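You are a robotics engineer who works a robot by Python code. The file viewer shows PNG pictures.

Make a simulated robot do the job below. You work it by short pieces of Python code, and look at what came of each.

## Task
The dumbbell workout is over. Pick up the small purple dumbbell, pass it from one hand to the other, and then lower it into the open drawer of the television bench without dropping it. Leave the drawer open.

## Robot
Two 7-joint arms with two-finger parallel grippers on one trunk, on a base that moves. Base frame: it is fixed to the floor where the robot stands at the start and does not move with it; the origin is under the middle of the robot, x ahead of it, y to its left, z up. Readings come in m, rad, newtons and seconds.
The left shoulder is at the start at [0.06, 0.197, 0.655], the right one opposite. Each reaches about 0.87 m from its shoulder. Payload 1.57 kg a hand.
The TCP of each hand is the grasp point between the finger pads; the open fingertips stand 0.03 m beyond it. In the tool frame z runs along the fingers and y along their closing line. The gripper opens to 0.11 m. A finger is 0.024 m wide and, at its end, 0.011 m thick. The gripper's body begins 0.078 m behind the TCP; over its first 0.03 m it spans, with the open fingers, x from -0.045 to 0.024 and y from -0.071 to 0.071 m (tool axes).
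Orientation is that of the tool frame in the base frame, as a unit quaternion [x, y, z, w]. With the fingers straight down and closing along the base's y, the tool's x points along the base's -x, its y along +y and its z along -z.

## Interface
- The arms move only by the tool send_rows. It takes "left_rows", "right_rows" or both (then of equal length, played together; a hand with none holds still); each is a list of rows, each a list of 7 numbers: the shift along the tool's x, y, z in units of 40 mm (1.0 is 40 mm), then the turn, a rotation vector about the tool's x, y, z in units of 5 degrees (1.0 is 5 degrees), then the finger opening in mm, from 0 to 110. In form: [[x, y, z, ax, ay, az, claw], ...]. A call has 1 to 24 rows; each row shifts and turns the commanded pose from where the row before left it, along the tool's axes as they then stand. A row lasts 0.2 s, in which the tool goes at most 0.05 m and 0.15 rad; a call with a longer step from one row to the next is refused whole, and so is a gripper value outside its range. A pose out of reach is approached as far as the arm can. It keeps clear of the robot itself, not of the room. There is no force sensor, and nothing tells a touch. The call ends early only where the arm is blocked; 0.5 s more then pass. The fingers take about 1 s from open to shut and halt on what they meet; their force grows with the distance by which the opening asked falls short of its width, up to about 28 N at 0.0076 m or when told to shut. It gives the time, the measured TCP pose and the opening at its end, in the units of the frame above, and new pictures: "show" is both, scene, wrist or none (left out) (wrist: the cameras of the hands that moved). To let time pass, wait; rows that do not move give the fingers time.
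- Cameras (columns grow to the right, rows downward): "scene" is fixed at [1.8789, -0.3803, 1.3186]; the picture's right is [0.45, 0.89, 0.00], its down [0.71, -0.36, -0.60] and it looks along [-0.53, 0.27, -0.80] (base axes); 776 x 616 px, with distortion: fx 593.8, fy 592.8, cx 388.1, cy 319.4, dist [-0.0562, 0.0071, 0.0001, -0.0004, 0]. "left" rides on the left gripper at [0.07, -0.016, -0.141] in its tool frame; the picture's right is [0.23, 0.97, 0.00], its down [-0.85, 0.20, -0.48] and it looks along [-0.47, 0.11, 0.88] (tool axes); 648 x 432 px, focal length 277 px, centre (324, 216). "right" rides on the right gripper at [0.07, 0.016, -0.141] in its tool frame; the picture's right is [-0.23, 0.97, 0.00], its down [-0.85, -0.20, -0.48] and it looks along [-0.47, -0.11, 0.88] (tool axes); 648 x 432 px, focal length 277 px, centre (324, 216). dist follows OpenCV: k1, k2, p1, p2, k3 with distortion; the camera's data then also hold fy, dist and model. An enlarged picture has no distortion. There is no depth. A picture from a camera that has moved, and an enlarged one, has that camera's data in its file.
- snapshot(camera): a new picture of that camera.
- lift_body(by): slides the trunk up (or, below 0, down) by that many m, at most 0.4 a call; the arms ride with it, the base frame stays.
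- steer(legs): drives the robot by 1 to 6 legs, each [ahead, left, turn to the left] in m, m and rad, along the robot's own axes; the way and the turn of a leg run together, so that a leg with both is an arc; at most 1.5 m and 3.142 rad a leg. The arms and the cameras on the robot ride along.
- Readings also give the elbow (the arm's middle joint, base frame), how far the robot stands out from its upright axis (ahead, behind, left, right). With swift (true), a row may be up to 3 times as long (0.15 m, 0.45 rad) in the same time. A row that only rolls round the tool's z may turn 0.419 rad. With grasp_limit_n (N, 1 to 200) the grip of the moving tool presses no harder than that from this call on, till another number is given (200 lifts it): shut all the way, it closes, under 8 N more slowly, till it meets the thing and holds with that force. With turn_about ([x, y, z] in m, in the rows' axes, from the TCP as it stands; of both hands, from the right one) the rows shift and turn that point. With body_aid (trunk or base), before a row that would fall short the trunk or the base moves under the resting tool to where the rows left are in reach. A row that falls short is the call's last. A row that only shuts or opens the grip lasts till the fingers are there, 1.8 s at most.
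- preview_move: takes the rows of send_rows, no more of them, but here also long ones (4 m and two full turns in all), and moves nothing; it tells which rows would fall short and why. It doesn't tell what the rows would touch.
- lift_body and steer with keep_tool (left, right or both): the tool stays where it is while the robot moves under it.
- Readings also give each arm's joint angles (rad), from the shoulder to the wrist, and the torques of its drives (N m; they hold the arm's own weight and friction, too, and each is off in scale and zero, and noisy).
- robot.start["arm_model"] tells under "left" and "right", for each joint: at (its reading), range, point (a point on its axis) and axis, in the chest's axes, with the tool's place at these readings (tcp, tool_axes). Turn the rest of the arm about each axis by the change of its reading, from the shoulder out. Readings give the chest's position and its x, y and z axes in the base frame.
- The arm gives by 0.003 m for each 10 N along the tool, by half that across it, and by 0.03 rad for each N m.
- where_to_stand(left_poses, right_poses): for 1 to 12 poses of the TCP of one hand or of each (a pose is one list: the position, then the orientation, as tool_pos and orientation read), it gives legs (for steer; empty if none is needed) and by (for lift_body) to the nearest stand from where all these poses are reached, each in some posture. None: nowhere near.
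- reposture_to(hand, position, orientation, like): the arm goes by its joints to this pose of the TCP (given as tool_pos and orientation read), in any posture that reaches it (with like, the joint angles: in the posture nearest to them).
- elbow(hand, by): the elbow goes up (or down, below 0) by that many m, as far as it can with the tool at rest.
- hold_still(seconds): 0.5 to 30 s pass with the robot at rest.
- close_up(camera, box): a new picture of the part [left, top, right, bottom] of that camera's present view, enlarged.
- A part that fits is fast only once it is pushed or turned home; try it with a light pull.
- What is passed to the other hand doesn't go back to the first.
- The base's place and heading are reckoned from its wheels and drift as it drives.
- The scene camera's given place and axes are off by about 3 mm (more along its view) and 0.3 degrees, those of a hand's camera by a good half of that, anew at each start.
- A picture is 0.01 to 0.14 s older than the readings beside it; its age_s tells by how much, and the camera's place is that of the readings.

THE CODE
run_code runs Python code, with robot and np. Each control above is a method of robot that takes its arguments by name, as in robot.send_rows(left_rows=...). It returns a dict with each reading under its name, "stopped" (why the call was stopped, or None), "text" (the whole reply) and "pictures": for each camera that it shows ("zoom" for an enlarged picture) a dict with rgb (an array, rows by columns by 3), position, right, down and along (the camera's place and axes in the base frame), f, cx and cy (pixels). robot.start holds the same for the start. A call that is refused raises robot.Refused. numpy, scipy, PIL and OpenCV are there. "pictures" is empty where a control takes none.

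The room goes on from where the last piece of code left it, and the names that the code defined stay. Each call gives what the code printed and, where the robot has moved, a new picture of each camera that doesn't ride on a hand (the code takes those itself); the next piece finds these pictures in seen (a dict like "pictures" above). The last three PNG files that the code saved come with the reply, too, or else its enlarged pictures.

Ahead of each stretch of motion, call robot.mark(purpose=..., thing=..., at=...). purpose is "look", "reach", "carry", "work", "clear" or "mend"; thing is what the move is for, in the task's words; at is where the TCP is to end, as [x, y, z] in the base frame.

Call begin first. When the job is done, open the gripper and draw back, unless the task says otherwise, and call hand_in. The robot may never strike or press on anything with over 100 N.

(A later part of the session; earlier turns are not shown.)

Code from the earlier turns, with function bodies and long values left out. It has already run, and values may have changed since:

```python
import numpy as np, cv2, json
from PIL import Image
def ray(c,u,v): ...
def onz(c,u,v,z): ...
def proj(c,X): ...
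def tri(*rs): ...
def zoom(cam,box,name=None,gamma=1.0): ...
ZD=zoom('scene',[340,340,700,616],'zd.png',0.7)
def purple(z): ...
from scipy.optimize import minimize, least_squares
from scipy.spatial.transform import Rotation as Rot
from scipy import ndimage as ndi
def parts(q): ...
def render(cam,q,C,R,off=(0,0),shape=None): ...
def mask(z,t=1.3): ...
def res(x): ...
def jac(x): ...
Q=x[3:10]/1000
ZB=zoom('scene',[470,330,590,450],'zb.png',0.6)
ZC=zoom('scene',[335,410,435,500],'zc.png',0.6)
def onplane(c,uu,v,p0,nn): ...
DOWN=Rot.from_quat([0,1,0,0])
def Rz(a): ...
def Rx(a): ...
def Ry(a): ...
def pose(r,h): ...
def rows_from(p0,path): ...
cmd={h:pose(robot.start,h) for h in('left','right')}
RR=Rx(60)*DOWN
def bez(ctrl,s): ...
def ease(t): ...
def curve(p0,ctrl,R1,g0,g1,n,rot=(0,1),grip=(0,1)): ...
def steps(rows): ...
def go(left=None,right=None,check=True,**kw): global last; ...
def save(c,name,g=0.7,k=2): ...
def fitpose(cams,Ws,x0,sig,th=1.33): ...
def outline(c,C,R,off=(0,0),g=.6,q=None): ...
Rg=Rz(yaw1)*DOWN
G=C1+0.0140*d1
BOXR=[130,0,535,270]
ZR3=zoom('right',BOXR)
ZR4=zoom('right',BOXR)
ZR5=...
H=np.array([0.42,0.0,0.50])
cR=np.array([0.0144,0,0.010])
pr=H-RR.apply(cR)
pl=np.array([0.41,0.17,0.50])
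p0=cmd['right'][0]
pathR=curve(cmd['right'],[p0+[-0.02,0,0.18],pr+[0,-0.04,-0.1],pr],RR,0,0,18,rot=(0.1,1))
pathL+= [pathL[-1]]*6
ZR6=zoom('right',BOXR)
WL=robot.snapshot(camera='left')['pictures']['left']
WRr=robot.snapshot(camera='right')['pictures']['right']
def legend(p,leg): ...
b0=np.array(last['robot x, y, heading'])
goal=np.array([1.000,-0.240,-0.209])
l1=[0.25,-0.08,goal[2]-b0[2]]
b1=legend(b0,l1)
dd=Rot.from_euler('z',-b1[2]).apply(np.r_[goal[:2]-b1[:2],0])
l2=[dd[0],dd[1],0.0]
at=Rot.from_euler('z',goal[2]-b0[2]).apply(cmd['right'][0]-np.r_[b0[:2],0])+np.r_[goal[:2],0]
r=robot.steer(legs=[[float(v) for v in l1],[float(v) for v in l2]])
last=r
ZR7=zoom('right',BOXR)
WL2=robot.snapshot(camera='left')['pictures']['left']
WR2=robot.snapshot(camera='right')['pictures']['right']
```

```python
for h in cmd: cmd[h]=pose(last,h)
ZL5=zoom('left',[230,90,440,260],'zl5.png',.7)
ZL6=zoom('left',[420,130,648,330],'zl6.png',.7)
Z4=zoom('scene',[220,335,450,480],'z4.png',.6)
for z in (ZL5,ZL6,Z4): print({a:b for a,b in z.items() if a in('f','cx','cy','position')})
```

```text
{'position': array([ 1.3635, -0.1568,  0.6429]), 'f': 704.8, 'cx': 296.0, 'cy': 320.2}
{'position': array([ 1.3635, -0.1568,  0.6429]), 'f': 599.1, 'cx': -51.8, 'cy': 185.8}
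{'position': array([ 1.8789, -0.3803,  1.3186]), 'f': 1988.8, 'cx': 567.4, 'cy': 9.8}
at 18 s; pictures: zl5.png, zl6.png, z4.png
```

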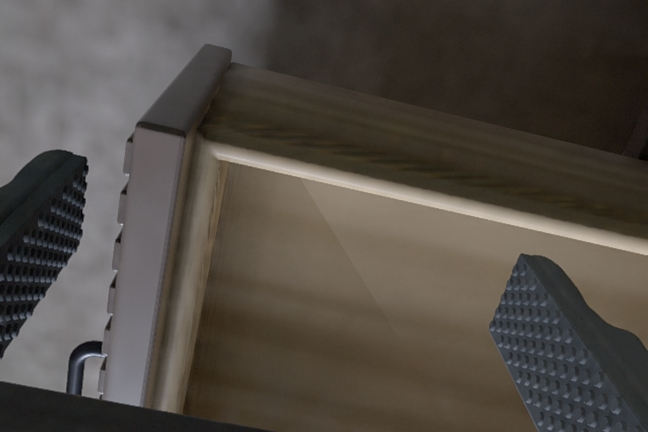

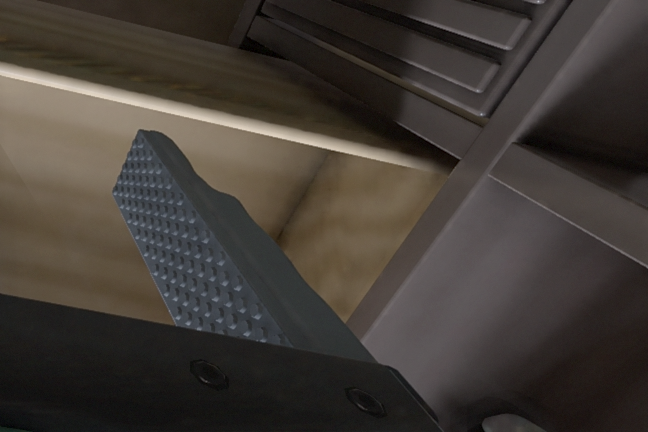

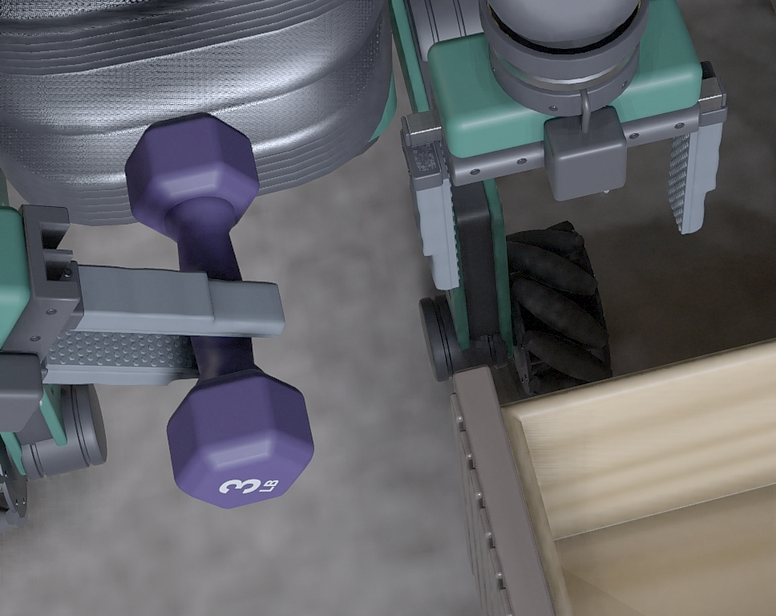

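```python
pL,RLm=pose(last,'left'); pR,RRm=pose(last,'right')
print('left tips pred',proj(Z4,[pL+RLm.apply([-.011,s*.056,.03]) for s in(-1,1)]))
print('right tip pred',proj(Z4,[pR+RRm.apply([s*.011,.024,.03]) for s in(-1,1)]))
print('dumbbell end pred',proj(Z4,pR+RRm.apply(cR+[-.092,0,0])))
print('front top outer L+R',tri(ray(ZL5,136,124),ray(WR2,528/2,271/2)))
print('front top inner L+R',tri(ray(ZL5,185,134),ray(WR2,553/2,265/2)))
print('front bottom L+R',tri(ray(ZL5,206,44),ray(WR2,315/2,297/2)))
print('front top outer S+L+R',tri(ray(ZC,181,118),ray(ZL5,136,124),ray(WR2,528/2,271/2)))
print('front top inner S+L',tri(ray(ZC,248,103),ray(ZL5,185,134)))
print('side inner corner S+L',tri(ray(ZC,316,214),ray(ZL5,216,156)))
def linetri(c1,a1,b1,c2,a2,b2):
    p1,d1=ray(c1,*a1); _,e1=ray(c1,*b1); n1=np.cross(d1,e1)
    return [onplane(c2,*uv,p1,n1) for uv in(a2,b2)]
print('floor line',linetri(ZD,(100,315),(270,413),ZL5,(304,181),(400,335)))
print('wall/floor corner on front-wall line',linetri(ZL5,(229,163),(183,412),ZC,(384,455),(384,455)))
print('divider/shelf',tri(ray(ZB,362,245),ray(ZL6,490,175)), tri(ray(ZL6,490,175),ray(WR2,766/2,172/2)))
```

```text
left tips pred [[461.7602 278.4675]
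 [682.2664 223.5414]]
right tip pred [[294.1471 321.2764]
 [284.6872 280.2002]]
dumbbell end pred [[260.8086 480.9137]]
front top outer L+R (array([ 1.4286, -0.2163,  0.3665]), [np.float64(0.00028070474965588636), np.float64(0.00028070474965586245)])
front top inner L+R (array([ 1.4332, -0.1977,  0.3677]), [np.float64(0.0014361376470892937), np.float64(0.0014361376470894893)])
front bottom L+R (array([ 1.4291, -0.215 ,  0.1381]), [np.float64(0.0011964320671508932), np.float64(0.0011964320671507733)])
front top outer S+L+R (array([ 1.4289, -0.2171,  0.3661]), [np.float64(0.0013803944902865187), np.float64(0.0005960448765422612), np.float64(0.00100337883669102)])
front top inner S+L (array([ 1.4325, -0.1992,  0.3628]), [np.float64(0.0012593604055353752), np.float64(0.0012593604055352783)])
side inner corner S+L (array([ 1.4518, -0.1905,  0.3242]), [np.float64(0.0005306079851133562), np.float64(0.0005306079851133635)])
floor line [array([ 1.52  , -0.145 ,  0.1379]), array([ 1.6515, -0.059 ,  0.1306])]
wall/floor corner on front-wall line [array([ 1.4976, -0.1941,  0.2623]), array([ 1.4976, -0.1941,  0.2623])]
divider/shelf (array([1.4877, 0.104 , 0.3857]), [np.float64(0.004641458587332001), np.float64(0.004641458587332106)]) (array([1.4961, 0.1158, 0.3804]), [np.float64(0.006182805434031287), np.float64(0.006182805434031382)])
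at 18 s; pictures: none, as the robot has not moved
```

```python
ZR8=zoom('right',[330,55,510,175],'zr8.png',.7)
Z5=zoom('scene',[225,345,335,470],'z5.png',.6)
for uv in((690,218),(694,272),(760,208),(765,269),(928,180),(928,258)):
    X=onplane(WR2,uv[0]/2,uv[1]/2,pL+RLm.apply([0,-.068,0]),RLm.apply([0,1,0])); print(RLm.inv().apply(X-pL))
print({a:b for a,b in Z5.items() if a in('f','cx','cy')})
def fit6(cams,Ws,C,R,th=1.33,it=40,prior=(30,30,30,10,10,10)):
    Mb=[]
    for z in cams:
        m=ndi.binary_fill_holes(ndi.binary_opening(purple(z)>th,iterations=3))
        Mb.append(cv2.GaussianBlur(m.astype(np.float32),(0,0),3))
    def un(x): return C+R.apply(x[:3]/1000),R*Rot.from_rotvec(np.radians(x[3:6]))
    def res(x):
        c_,r_=un(x); r=[]
        for c,m,w in zip(cams,Mb,Ws):
            rr=cv2.GaussianBlur(render(c,Q,c_,r_.as_matrix()).astype(np.float32),(0,0),3)
            r.append(((rr-m)*w)[::3,::3].ravel())
        r.append(x/np.array(prior)*1.5)
        return np.concatenate(r)
    s=least_squares(res,np.zeros(6),lambda x:np.stack([(res(x+0.3*e)-res(x-0.3*e))/0.6 for e in np.eye(6)],1),max_nfev=it)
    return s,un(s.x)
# drift of the dumbbell in the right hand since the grasp
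a=purple(ZR4)>1.4; b=purple(ZR7)>1.4
for row in (60,120,150,220): print(row,[ (np.nonzero(m[row,100:380])[0][[0,-1]]+100) for m in(a,b)])
```

```text
[ 0.0105 -0.068   0.0267]
[-0.0125 -0.068   0.0294]
[ 0.0103 -0.068  -0.0047]
[-0.0139 -0.068  -0.0036]
[ 0.0113 -0.068  -0.0644]
[-0.015  -0.068  -0.0648]
{'f': 2894.0, 'cx': 917.8, 'cy': -125.1}
60 [array([129, 346]), array([134, 348])]
120 [array([151, 336]), array([170, 338])]
150 [array([169, 314]), array([166, 316])]
220 [array([242, 319]), array([244, 318])]
at 18 s; pictures: zr8.png, z5.png
```

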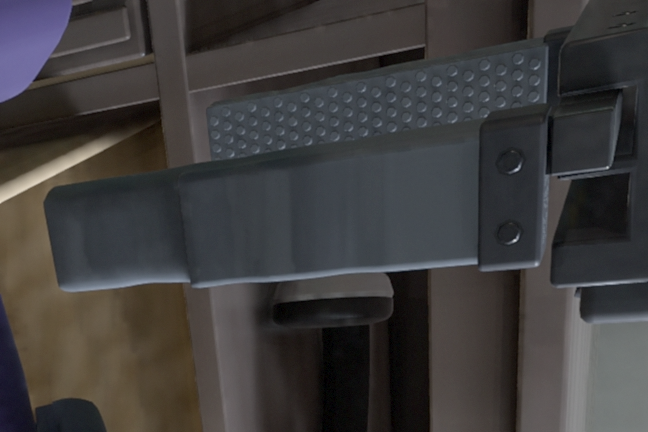

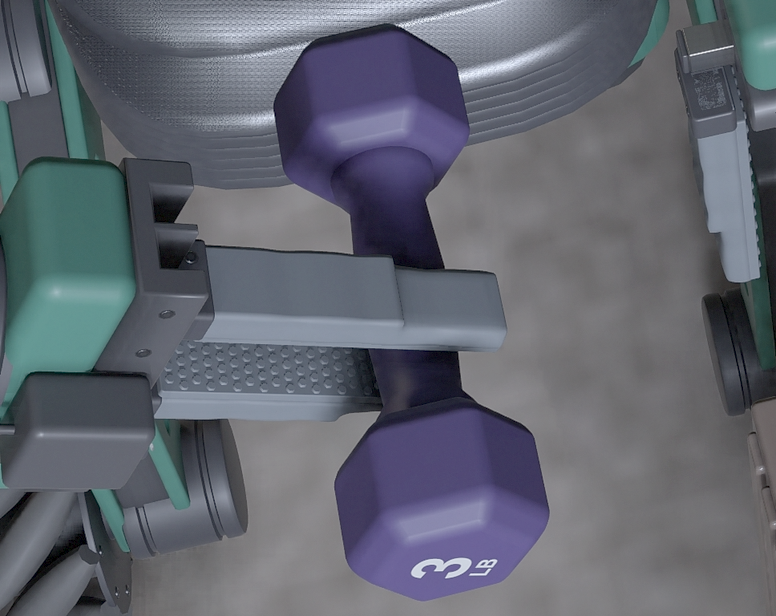

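```python
Hc=pR+RRm.apply(cR)
RLg=RRm*Rot.from_euler('x',120,degrees=True)
print('left z',RLg.apply([0,0,1]),'x',RLg.apply([1,0,0]),'Hc',Hc)
cL=np.array([-0.0156,0,0.010])
GL=Hc-RLg.apply(cL)
preL=GL-RLg.apply([0,0,0.06])
path=curve(cmd['left'],[preL-RLg.apply([0,0,0.05]),preL],RLg,110,64,12,rot=(0,.95),grip=(0,.6))
ax=RRm.apply([1,0,0])
print([round(min(np.linalg.norm(np.cross(p+R.apply([0,s*(g/2000+t),.03])-Hc,ax)) for s in(-1,1) for t in(0,.011)),3) for p,R,g in path])
robot.mark(purpose='reach',thing='small purple dumbbell (pass from right hand to left)',at=GL.tolist())
r=go(left=path)
ZL7=zoom('left',[150,40,510,280],'zl7.png',.6)
ZR9=zoom('right',[170,20,530,260],'zr9.png',.6)
Z6=zoom('scene',[225,340,385,470],'z6.png',.6)
```

```text
left z [-0.1613 -0.8518 -0.4984] x [-0.9821  0.1884 -0.0041] Hc [ 1.4121 -0.3214  0.5019]
[np.float64(0.106), np.float64(0.101), np.float64(0.093), np.float64(0.084), np.float64(0.077), np.float64(0.072), np.float64(0.069), np.float64(0.065), np.float64(0.06), np.float64(0.056), np.float64(0.053), np.float64(0.051)]
steps {'left_rows': (np.float64(0.0151), np.float64(0.137))}
time: 20.4
left_tool_pos: [1.4082, -0.2587, 0.5363]
left_orientation: [0.084, 0.863, -0.497, -0.046]
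left_gripper_width: 0.065
left_joint angles: [0.312, 0.469, 0.11, 2.187, 1.105, 1.162, -1.044]
left_joint torques: [-1.08, -8.27, 1.42, -4.55, 0.53, 1.08, 0.2]
left_elbow: [1.2707, -0.043, 0.9161]
right_tool_pos: [1.4248, -0.3325, 0.5066]
right_orientation: [0.082, 0.863, 0.497, 0.05]
right_gripper_width: 0.0266
right_joint angles: [0.857, 0.904, 0.979, 2.093, 0.59, 0.621, -0.597]
right_joint torques: [-0.02, -12.4, 8.82, -4.46, 2.04, 2.27, 0.2]
right_elbow: [1.1775, -0.6541, 0.8354]
left joints allow a turn about the tool's z of: [3.84, -4.014]
trunk travel left (down, up): [-0.152, 0.838]
robot x, y, heading: [0.9991, -0.2433, -0.19]
stands out: [0.489, 0.33, 0.328, 0.449]
chest position: [1.0035, -0.2421, 0.6558]
chest axes: [[0.9815, -0.1914, -0.0034], [0.1914, 0.9815, 0.0002], [0.0033, -0.0009, 1.0]]
left off mm [ 0.1207  0.1315 -0.4537] deg [ 0.2453 -0.0496 -0.1247]
right off mm [ 0.2  0.1 -0.4] deg [-0.0037 -0.0419 -0.1557]
at 20 s; pictures: scene, zl7.png, zr9.png, z6.png
```

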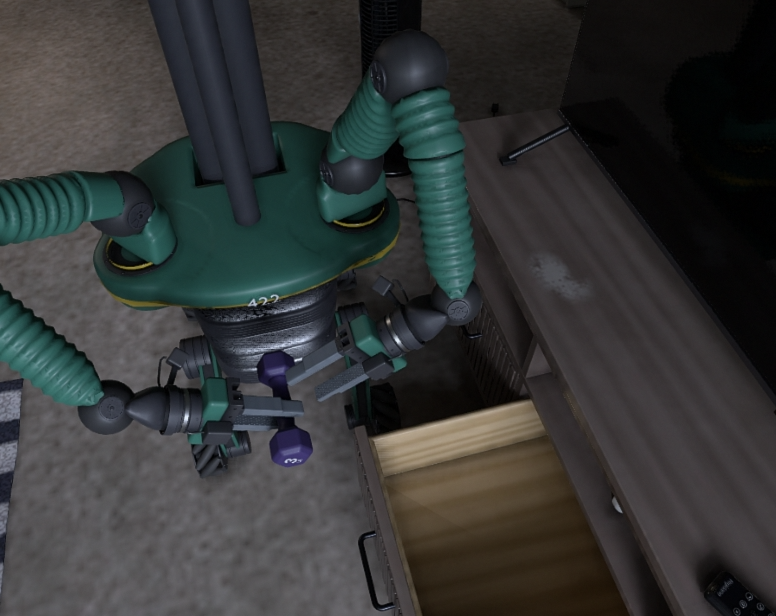

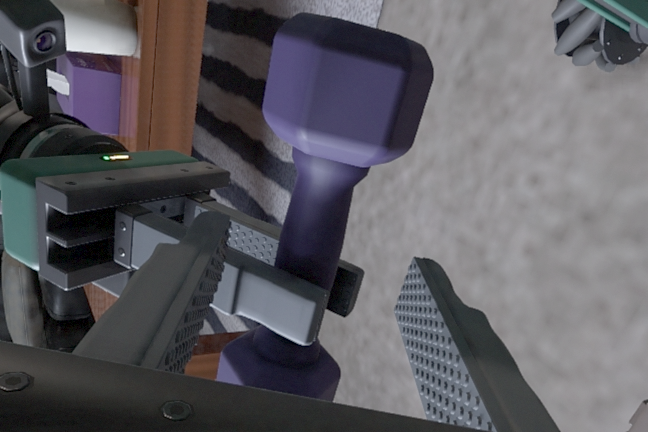

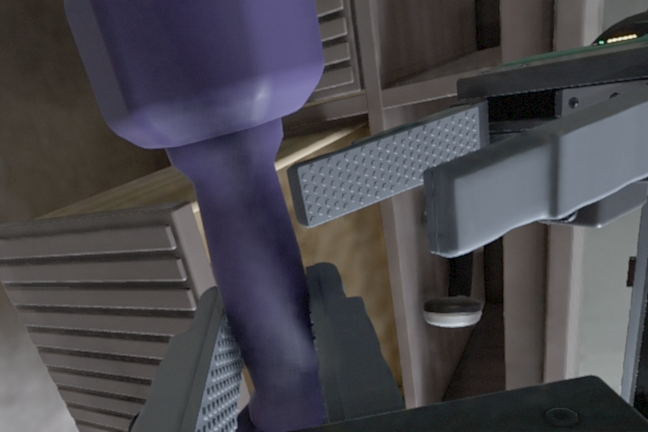

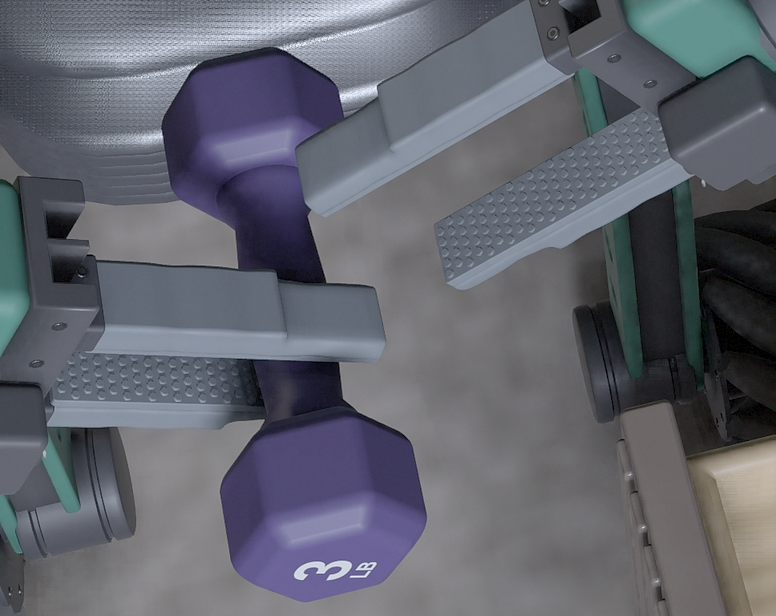

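```python
pL,RLm=pose(last,'left'); pR,RRm=pose(last,'right')
Hc=pR+RRm.apply(cR)
def fing(p,R,w): return [p+R.apply([sx*.0115,sy*(w/2+t),.03]) for sy in(-1,1) for sx in(-1,1) for t in(0,.011)]
ims=[]
for c in (ZL7,ZR9):
    im=cv2.resize(outline(c,Hc,RRm.as_matrix()),None,fx=1.5,fy=1.5)
    for X in fing(pR,RRm,.0266): cv2.circle(im,tuple(int(v*1.5) for v in proj(c,X)[0]),2,(255,0,0),-1)
    for X in fing(pL,RLm,.065): cv2.circle(im,tuple(int(v*1.5) for v in proj(c,X)[0]),2,(0,255,0),-1)
    ims.append(im)
Image.fromarray(np.hstack(ims)).save('m.png')
yy,xx=np.mgrid[:432,:648]
Wl=((yy<250)&(xx>235)).astype(float)
s,(Cf,Rf)=fit6([ZL7],[Wl],Hc,RRm,th=1.3,prior=(10,10,10,1,.3,.3))
print(s.x,s.cost,'centre in left tool',RLm.inv().apply(Cf-pL),'pred',RLm.inv().apply(Hc-pL))
Zx=zoom('left',[90,10,300,150],'zx.png',.7)
```

```text
[ 3.3905  1.5472 -1.3378 -0.0209  0.0453  0.0451] 64.37618331057992 centre in left tool [-0.0125 -0.0022  0.0692] pred [-0.0158 -0.0003  0.0699]
at 20 s; pictures: m.png, zx.png
```

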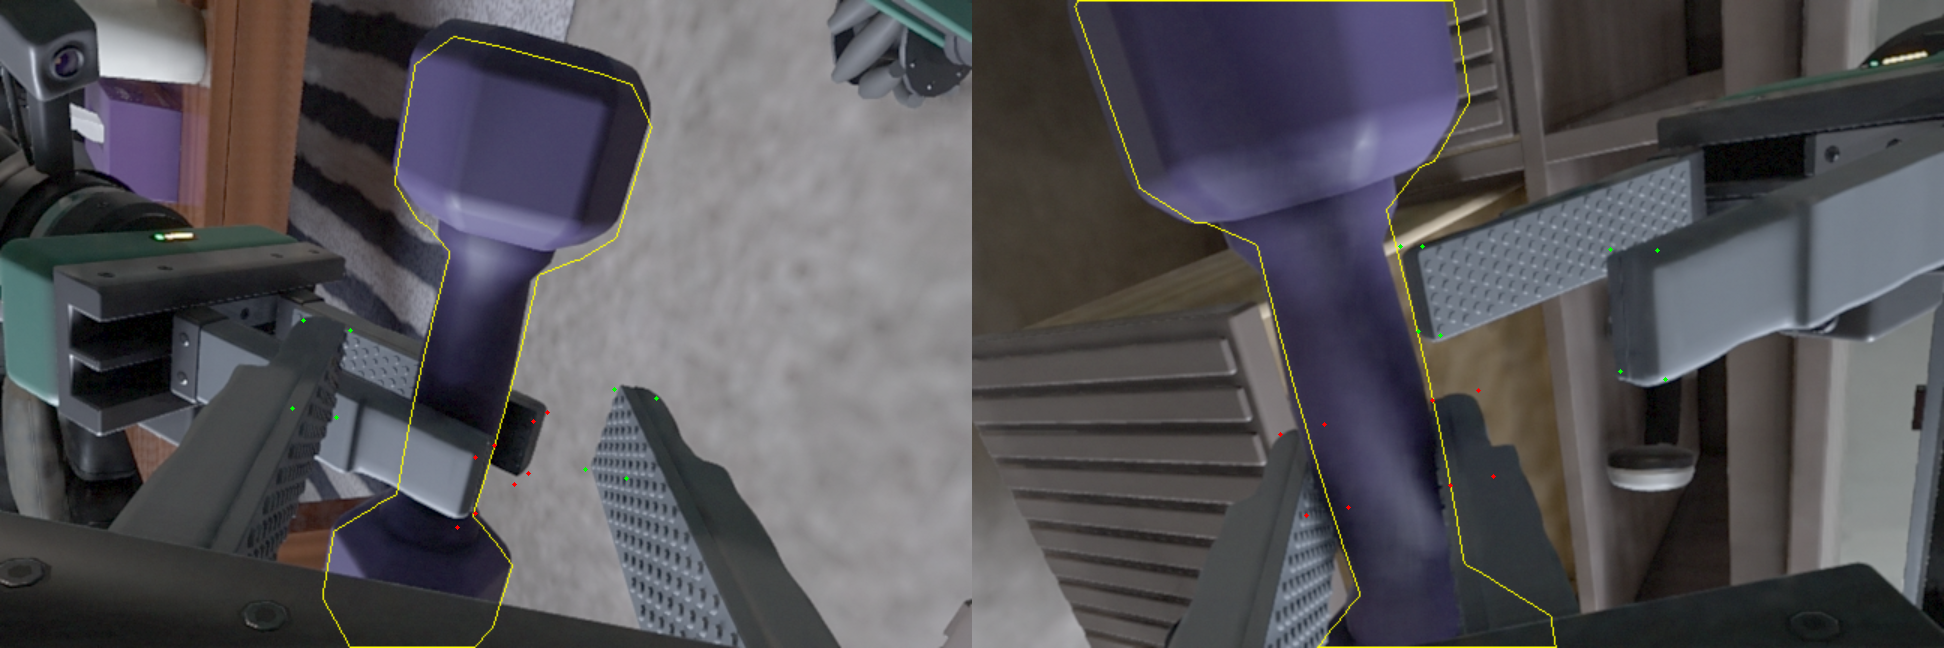

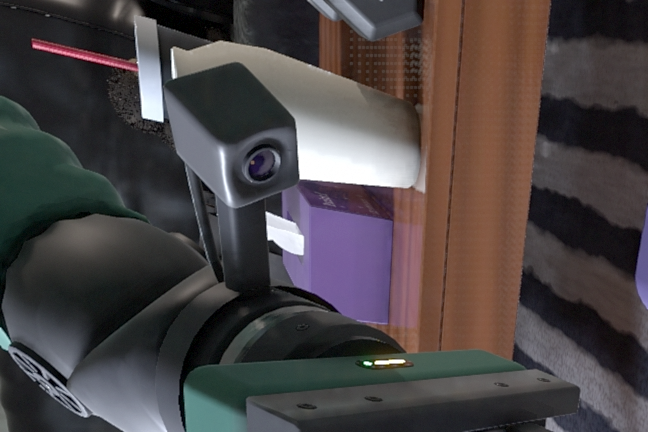

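```python
GL2=cmd['left'][0]+RLg.apply([0.001,-0.0015,0.0595])
robot.mark(purpose='reach',thing='small purple dumbbell (pass from right hand to left)',at=GL2.tolist())
r=go(left=curve(cmd['left'],[GL2],RLg,64,64,5))
ZL8=zoom('left',[130,0,535,270],'zl8.png',.6)
ZR10=zoom('right',BOXR,'zr10.png',.6)
Z7=zoom('scene',[235,345,355,470],'z7.png',.6)
```

```text
steps {'left_rows': (np.float64(0.0176), np.float64(0.0))}
time: 21.9
left_tool_pos: [1.3984, -0.3111, 0.5091]
left_orientation: [0.084, 0.863, -0.497, -0.046]
left_gripper_width: 0.065
left_joint angles: [0.232, 0.545, 0.188, 2.215, 1.244, 1.025, -1.11]
left_joint torques: [-0.71, -9.4, 1.64, -3.96, 0.3, 1.23, 0.21]
left_elbow: [1.2884, -0.0594, 0.9038]
right_tool_pos: [1.4247, -0.3326, 0.5066]
right_orientation: [0.082, 0.863, 0.497, 0.05]
right_gripper_width: 0.0266
right_joint angles: [0.857, 0.904, 0.979, 2.093, 0.59, 0.621, -0.597]
right_joint torques: [0.02, -12.29, 8.78, -4.44, 2.03, 2.29, 0.19]
right_elbow: [1.1775, -0.6541, 0.8354]
left joints allow a turn about the tool's z of: [1.92, -4.189]
trunk travel left (down, up): [-0.152, 0.838]
robot x, y, heading: [0.9991, -0.2433, -0.19]
stands out: [0.489, 0.33, 0.293, 0.449]
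chest position: [1.0035, -0.2422, 0.6558]
chest axes: [[0.9815, -0.1914, -0.0035], [0.1914, 0.9815, 0.0004], [0.0034, -0.0011, 1.0]]
left off mm [ 1.0473 -1.0425  0.7073] deg [ 0.2453 -0.0496 -0.1247]
right off mm [ 0.1  0.  -0.4] deg [-0.0037 -0.0419 -0.1557]
at 22 s; pictures: scene, zl8.png, zr10.png, z7.png
```

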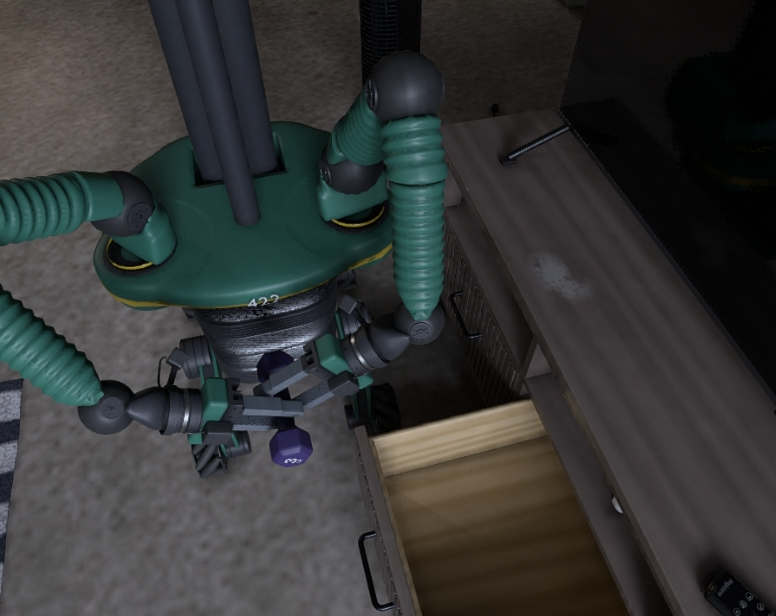

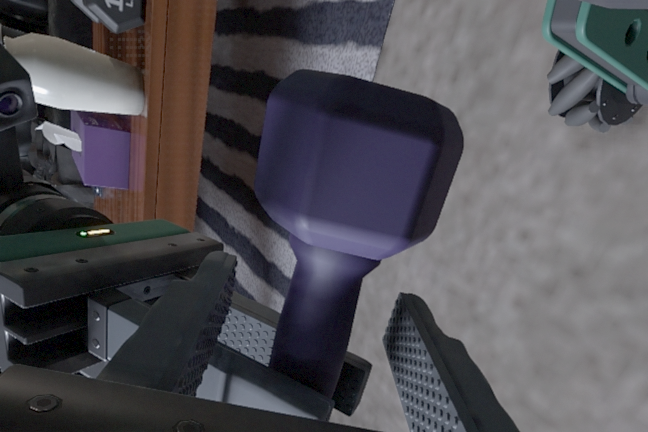

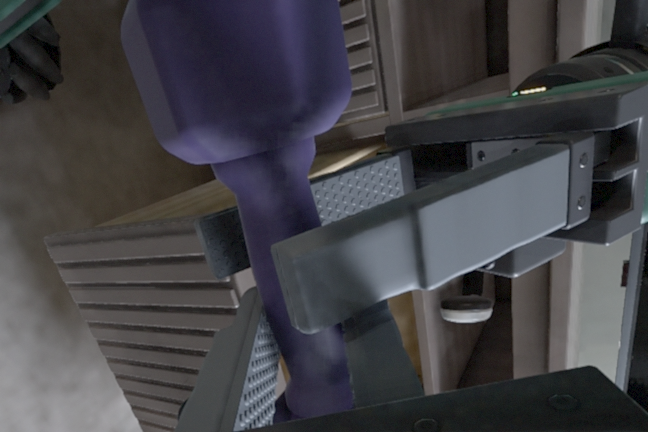

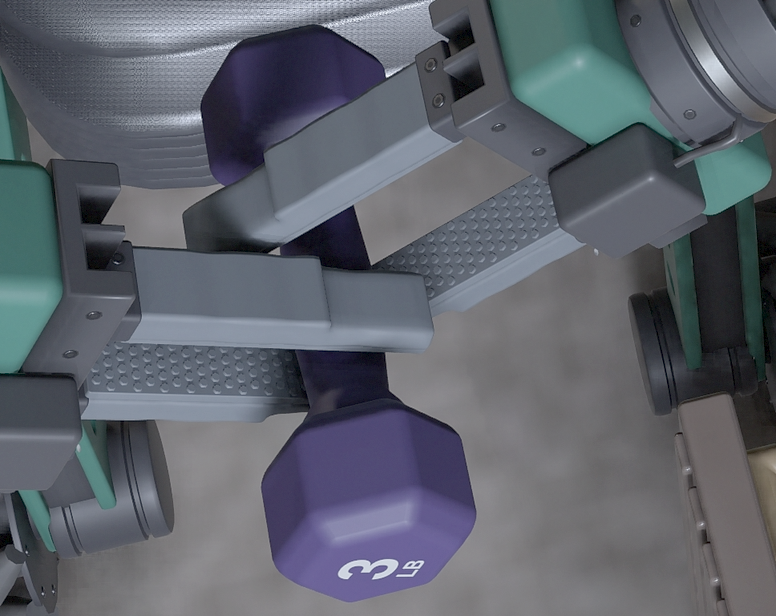

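```python
r=go(left=[(*cmd['left'],0)],check=False)
BOXL=[130,0,535,270]
ZL9=zoom('left',BOXL,'zl9.png',.6)
ZR11=zoom('right',BOXR,'zr11.png',.6)
Z8=zoom('scene',[235,345,355,470],'z8.png',.6)
```

```text
steps {'left_rows': (np.float64(0.0), np.float64(0.0))}
time: 23.0
left_tool_pos: [1.3975, -0.3093, 0.5091]
left_orientation: [0.081, 0.862, -0.497, -0.047]
left_gripper_width: 0.0266
left_joint angles: [0.236, 0.548, 0.188, 2.213, 1.244, 1.03, -1.11]
left_joint torques: [-1.38, -9.22, 2.22, -4.32, 0.54, 1.89, 0.17]
left_elbow: [1.2893, -0.0561, 0.9044]
right_tool_pos: [1.4246, -0.3327, 0.5073]
right_orientation: [0.081, 0.863, 0.497, 0.049]
right_gripper_width: 0.0266
right_joint angles: [0.857, 0.902, 0.979, 2.091, 0.59, 0.623, -0.595]
right_joint torques: [-0.25, -11.87, 7.95, -4.46, 1.87, 1.95, 0.17]
right_elbow: [1.175, -0.6545, 0.8349]
left joints allow a turn about the tool's z of: [1.92, -4.189]
trunk travel left (down, up): [-0.152, 0.838]
robot x, y, heading: [0.9991, -0.2433, -0.19]
stands out: [0.489, 0.33, 0.293, 0.449]
chest position: [1.0034, -0.2422, 0.6558]
chest axes: [[0.9815, -0.1914, -0.0035], [0.1914, 0.9815, 0.0004], [0.0033, -0.0011, 1.0]]
left off mm [0.1473 0.7575 0.7073] deg [0.2136 0.2259 0.1049]
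right off mm [ 0.  -0.1  0.3] deg [0. 0. 0.]
at 23 s; pictures: scene, zl9.png, zr11.png, z8.png
```

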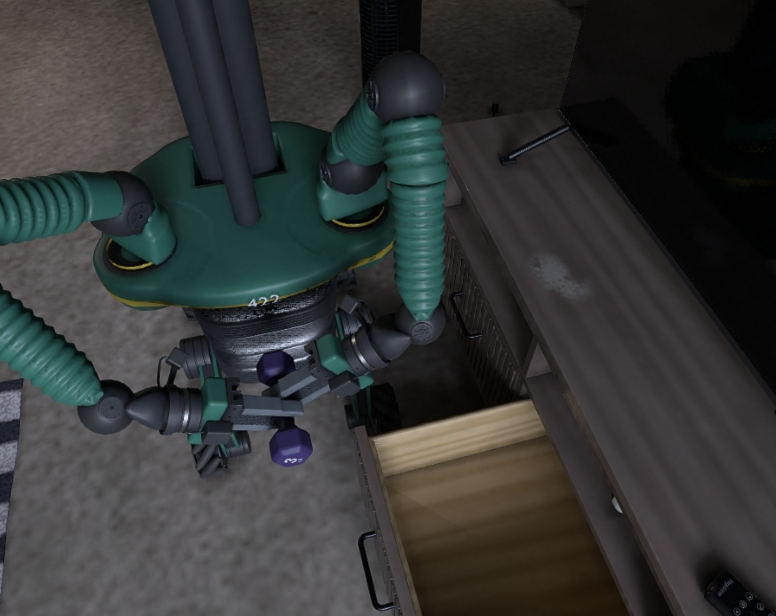

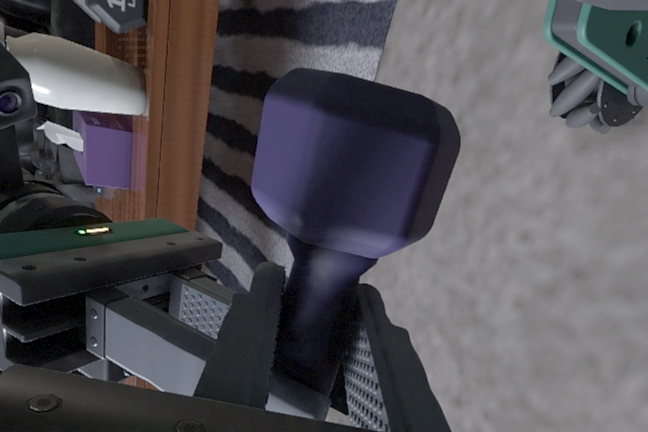

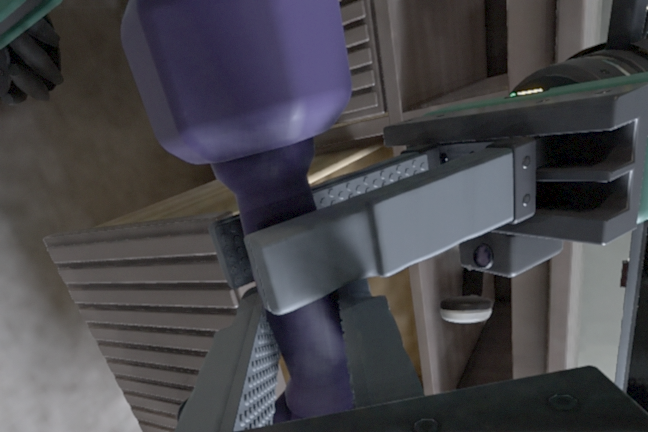

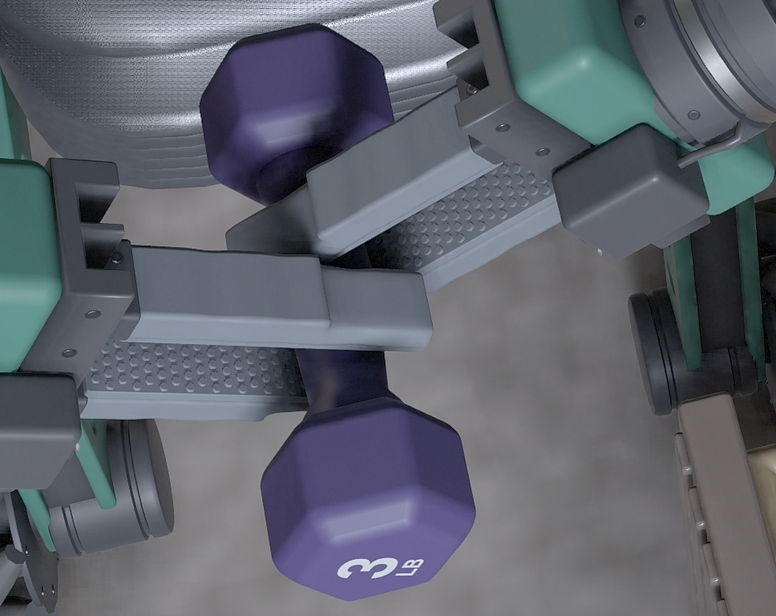

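```python
hd=np.degrees(last['robot x, y, heading'][2]); B=np.r_[last['robot x, y, heading'][:2],0]
def W(v): return B+Rz(hd).apply(v)
p0,Rr0=cmd['right']
restR=W([0.42,-0.17,0.53]); RrestR=Rz(hd)*Rx(20)*DOWN
robot.mark(purpose='clear',thing='small purple dumbbell (passed to the left hand)',at=restR.tolist())
r=go(right=[(p0,Rr0,64)],check=False)
ZL10=zoom('left',BOXL)
def cen(z):
    m=purple(z)>1.3; m[:,:240]=0; m[262:]=0; m=ndi.binary_opening(m,iterations=2)
    return np.array(ndi.center_of_mass(m)),m.sum()
print(cen(ZL9),cen(ZL10))
if abs(r['left_gripper_width']-.0266)<.002 and np.linalg.norm(cen(ZL9)[0]-cen(ZL10)[0])<12 and r['right_gripper_width']>.055:
    path=curve(cmd['right'],[p0-Rr0.apply([0,0,.12]),restR],RrestR,64,110,10,rot=(.3,1),grip=(.4,1))
    r=go(right=path)
ZL11=zoom('left',BOXL)
Image.fromarray((255*(np.hstack([ZL9['rgb'],ZL10['rgb'],ZL11['rgb']])/255.)**.6).astype(np.uint8)).save('m.png')
Z9=zoom('scene',[235,345,355,470],'z9.png',.6)
```

```text
steps {'right_rows': (np.float64(0.0), np.float64(0.0))}
time: 23.8
left_tool_pos: [1.3978, -0.311, 0.5051]
left_orientation: [0.08, 0.863, -0.497, -0.049]
left_gripper_width: 0.0266
left_joint angles: [0.23, 0.555, 0.19, 2.211, 1.246, 1.023, -1.108]
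left_joint torques: [-0.76, -13.24, 3.49, -5.83, 1.47, 4.12, -0.02]
left_elbow: [1.2933, -0.0583, 0.9035]
right_tool_pos: [1.4247, -0.3326, 0.5066]
right_orientation: [0.082, 0.862, 0.497, 0.047]
right_gripper_width: 0.0636
right_joint angles: [0.857, 0.904, 0.977, 2.091, 0.59, 0.623, -0.595]
right_joint torques: [-0.13, -10.88, 4.43, -3.36, 0.49, 0.53, 0.01]
right_elbow: [1.176, -0.6533, 0.8334]
right joints allow a turn about the tool's z of: [4.014, -3.84]
trunk travel left (down, up): [-0.152, 0.838]
robot x, y, heading: [0.9991, -0.2433, -0.19]
stands out: [0.489, 0.33, 0.293, 0.449]
chest position: [1.0035, -0.2422, 0.6557]
chest axes: [[0.9815, -0.1914, -0.0035], [0.1914, 0.9815, 0.0004], [0.0034, -0.0011, 1.0]]
left off mm [ 0.4473 -0.9425 -3.2927] deg [0.2947 0.475  0.0987]
right off mm [ 0.1  0.  -0.4] deg [0.0811 0.2492 0.0057]
(array([150.3096, 345.5062]), np.int64(36319)) (array([150.9564, 346.0009]), np.int64(36056))
steps {'right_rows': (np.float64(0.0257), np.float64(0.148))}
time: 26.3
left_tool_pos: [1.3978, -0.311, 0.5054]
left_orientation: [0.081, 0.863, -0.497, -0.048]
left_gripper_width: 0.0266
left_joint angles: [0.232, 0.555, 0.19, 2.211, 1.246, 1.025, -1.108]
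left_joint torques: [-0.79, -12.68, 3.52, -5.99, 1.45, 4.06, -0.01]
left_elbow: [1.2933, -0.0583, 0.9035]
right_tool_pos: [1.3788, -0.4903, 0.5309]
right_orientation: [0.091, 0.98, 0.174, 0.017]
right_gripper_width: 0.1097
right_joint angles: [0.833, 0.333, 0.77, 2.079, 0.159, 0.853, -0.202]
right_joint torques: [-0.1, -9.5, 1.13, -5.6, 0.32, -0.12, -0.02]
right_elbow: [1.1094, -0.5421, 0.9402]
right joints allow a turn about the tool's z of: [3.491, -3.84]
trunk travel left (down, up): [-0.152, 0.838]
robot x, y, heading: [0.999, -0.2433, -0.19]
stands out: [0.467, 0.33, 0.293, 0.332]
chest position: [1.0033, -0.2421, 0.6557]
chest axes: [[0.9815, -0.1914, -0.0033], [0.1914, 0.9815, 0.0003], [0.0032, -0.0009, 1.0]]
left off mm [ 0.4473 -0.9425 -2.9927] deg [0.28   0.3192 0.0571]
right off mm [-0.6358 -0.7385  0.9   ] deg [ 0.1246 -0.1201  0.2593]
at 26 s; pictures: scene, m.png, z9.png
```

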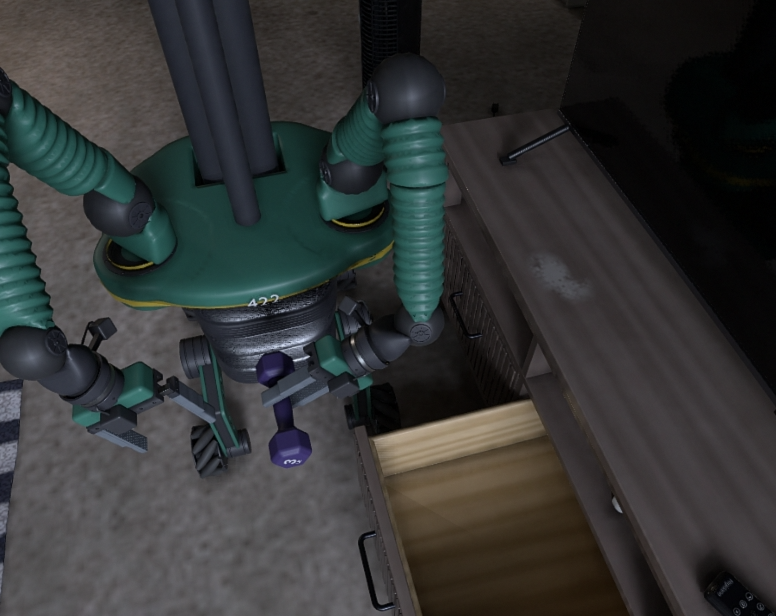

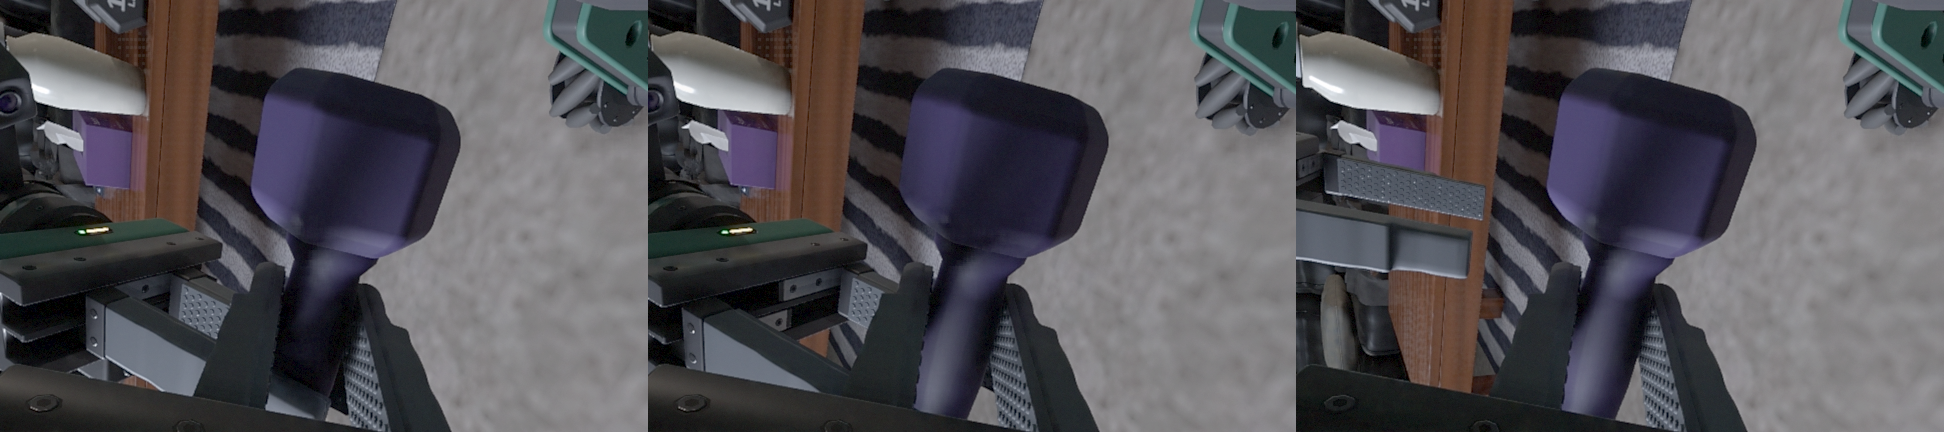

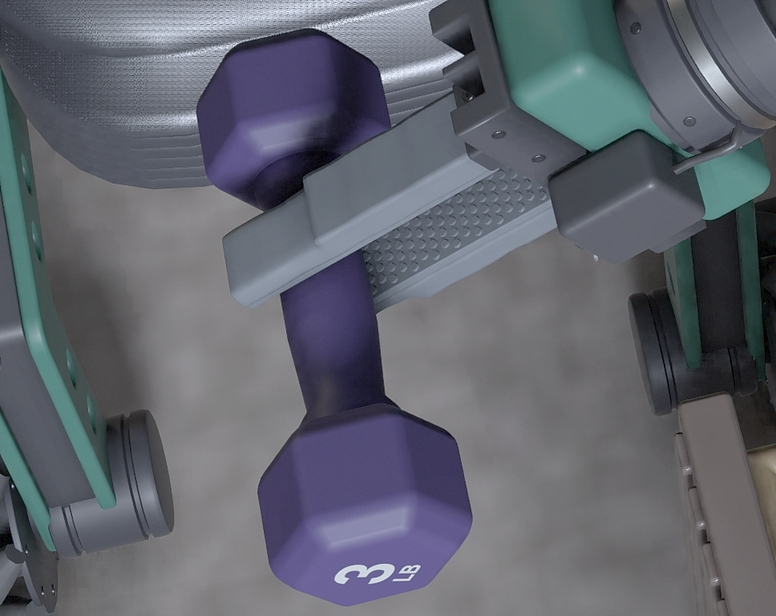

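```python
K=np.array([1.4518,-0.1905,0]); ub=Rz(-12).apply([1,0,0]); nb=Rz(-12).apply([0,1,0])
T=K+0.155*ub+0.14*nb
RT=Rz(-12)*DOWN
p0=cmd['left'][0]
mid=T+[0,0,0.27]
path=curve(cmd['left'],[0.35*p0+0.65*(T+[0,0,.52]),T+[0,0,.56],mid],RT,0,0,19,rot=(0,.68))
pts=np.vstack(parts(Q)[:2])+cL
pts=np.vstack([pts,[[sx*.012,sy*.025,.03] for sx in(-1,1) for sy in(-1,1)],[[x,y,z] for x in(-.055,.03) for y in(-.075,.075) for z in(-.07,-.13)],[[.1,y,-.13] for y in(-.04,.01)]])
def boxd(X,lo,hi): return np.linalg.norm(np.maximum(np.maximum(np.array(lo)-X,X-np.array(hi)),0),axis=1).min()
for p,R,g in path:
    X=p+R.apply(pts)-K; X=np.c_[X@ub,X@nb,X[:,2]]
    print(p,'front %.3f side %.3f bench %.3f'%(boxd(X,[-.02,-.035,.13],[.45,0,.37]),boxd(X,[-.015,0,.13],[0,.3,.33]),boxd(X,[-.6,.275,0],[1,.7,.56])))
print(robot.preview_move(left_rows=rows_from(cmd['left'],path+[(T+[0,0,.16],RT,0)]))['text'])
```

```text
[ 1.4003 -0.3073  0.5085] front 0.110 side 0.155 bench 0.249
[ 1.4086 -0.2993  0.509 ] front 0.116 side 0.160 bench 0.240
[ 1.4217 -0.2869  0.5099] front 0.122 side 0.166 bench 0.226
[ 1.4389 -0.2704  0.5112] front 0.114 side 0.166 bench 0.209
[ 1.4596 -0.2507  0.5129] front 0.106 side 0.155 bench 0.191
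[ 1.4832 -0.2282  0.5145] front 0.105 side 0.150 bench 0.172
[ 1.509  -0.2036  0.5152] front 0.105 side 0.145 bench 0.156
[ 1.5364 -0.1774  0.5132] front 0.108 side 0.144 bench 0.140
[ 1.5641 -0.151   0.5051] front 0.110 side 0.140 bench 0.123
[ 1.5894 -0.1269  0.4866] front 0.108 side 0.129 bench 0.100
[ 1.6079 -0.1092  0.4572] front 0.103 side 0.112 bench 0.083
[ 1.6193 -0.0984  0.4228] front 0.102 side 0.093 bench 0.073
[ 1.6258 -0.0922  0.3882] front 0.102 side 0.079 bench 0.068
[ 1.6294 -0.0888  0.356 ] front 0.083 side 0.076 bench 0.064
[ 1.6313 -0.087   0.3275] front 0.069 side 0.077 bench 0.061
[ 1.6321 -0.0862  0.3037] front 0.065 side 0.078 bench 0.060
[ 1.6324 -0.0859  0.2855] front 0.065 side 0.078 bench 0.060
[ 1.6325 -0.0858  0.274 ] front 0.065 side 0.078 bench 0.060
[ 1.6325 -0.0858  0.27  ] front 0.065 side 0.078 bench 0.060
every row is in reach
at 26 s; pictures: scene
```

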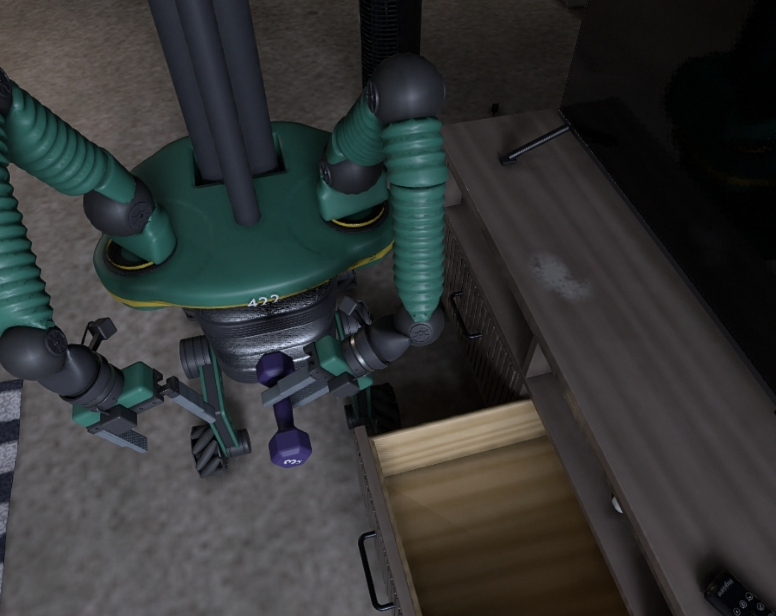

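```python
robot.mark(purpose='carry',thing='small purple dumbbell',at=(T+[0,0,.18]).tolist())
r=go(left=path)
r_mid=r
ZL12=zoom('left',BOXL)
Image.fromarray((255*(np.hstack([ZL11['rgb'],ZL12['rgb']])/255.)**.6).astype(np.uint8)).save('m.png')
WL3=robot.snapshot(camera='left')['pictures']['left']; save(WL3,'wl.png',.6)
Z10=zoom('scene',[340,370,640,616],'z10.png',.6)
```

```text
steps {'left_rows': (np.float64(0.0395), np.float64(0.122))}
time: 30.9
left_tool_pos: [1.6337, -0.0854, 0.2706]
left_orientation: [0.102, 0.995, -0.001, -0.004]
left_gripper_width: 0.026
left_joint angles: [0.023, 1.244, -0.213, 1.189, 0.304, 0.742, -0.332]
left_joint torques: [-1.0, -22.18, -1.73, -8.81, -0.09, 0.06, 0.17]
left_elbow: [1.399, -0.1043, 0.7222]
right_tool_pos: [1.3791, -0.4884, 0.5304]
right_orientation: [0.091, 0.98, 0.174, 0.017]
right_gripper_width: 0.1097
right_joint angles: [0.834, 0.332, 0.771, 2.08, 0.161, 0.853, -0.202]
right_joint torques: [-0.05, -8.87, 1.04, -5.82, 0.32, -0.04, 0.0]
right_elbow: [1.1075, -0.542, 0.9404]
left joints allow a turn about the tool's z of: [3.316, -3.665]
trunk travel left (down, up): [-0.152, 0.838]
robot x, y, heading: [0.9991, -0.2433, -0.19]
stands out: [0.645, 0.33, 0.331, 0.33]
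chest position: [1.0042, -0.2421, 0.6556]
chest axes: [[0.9815, -0.1914, -0.0045], [0.1914, 0.9815, -0.0009], [0.0046, 0.0, 1.0]]
left off mm [1.1795 0.3856 0.6   ] deg [-0.066   0.4677  0.2938]
right off mm [-0.3358  1.1615  0.4   ] deg [ 0.1246 -0.1201  0.2593]
at 31 s; pictures: scene, m.png, wl.png, z10.png
```

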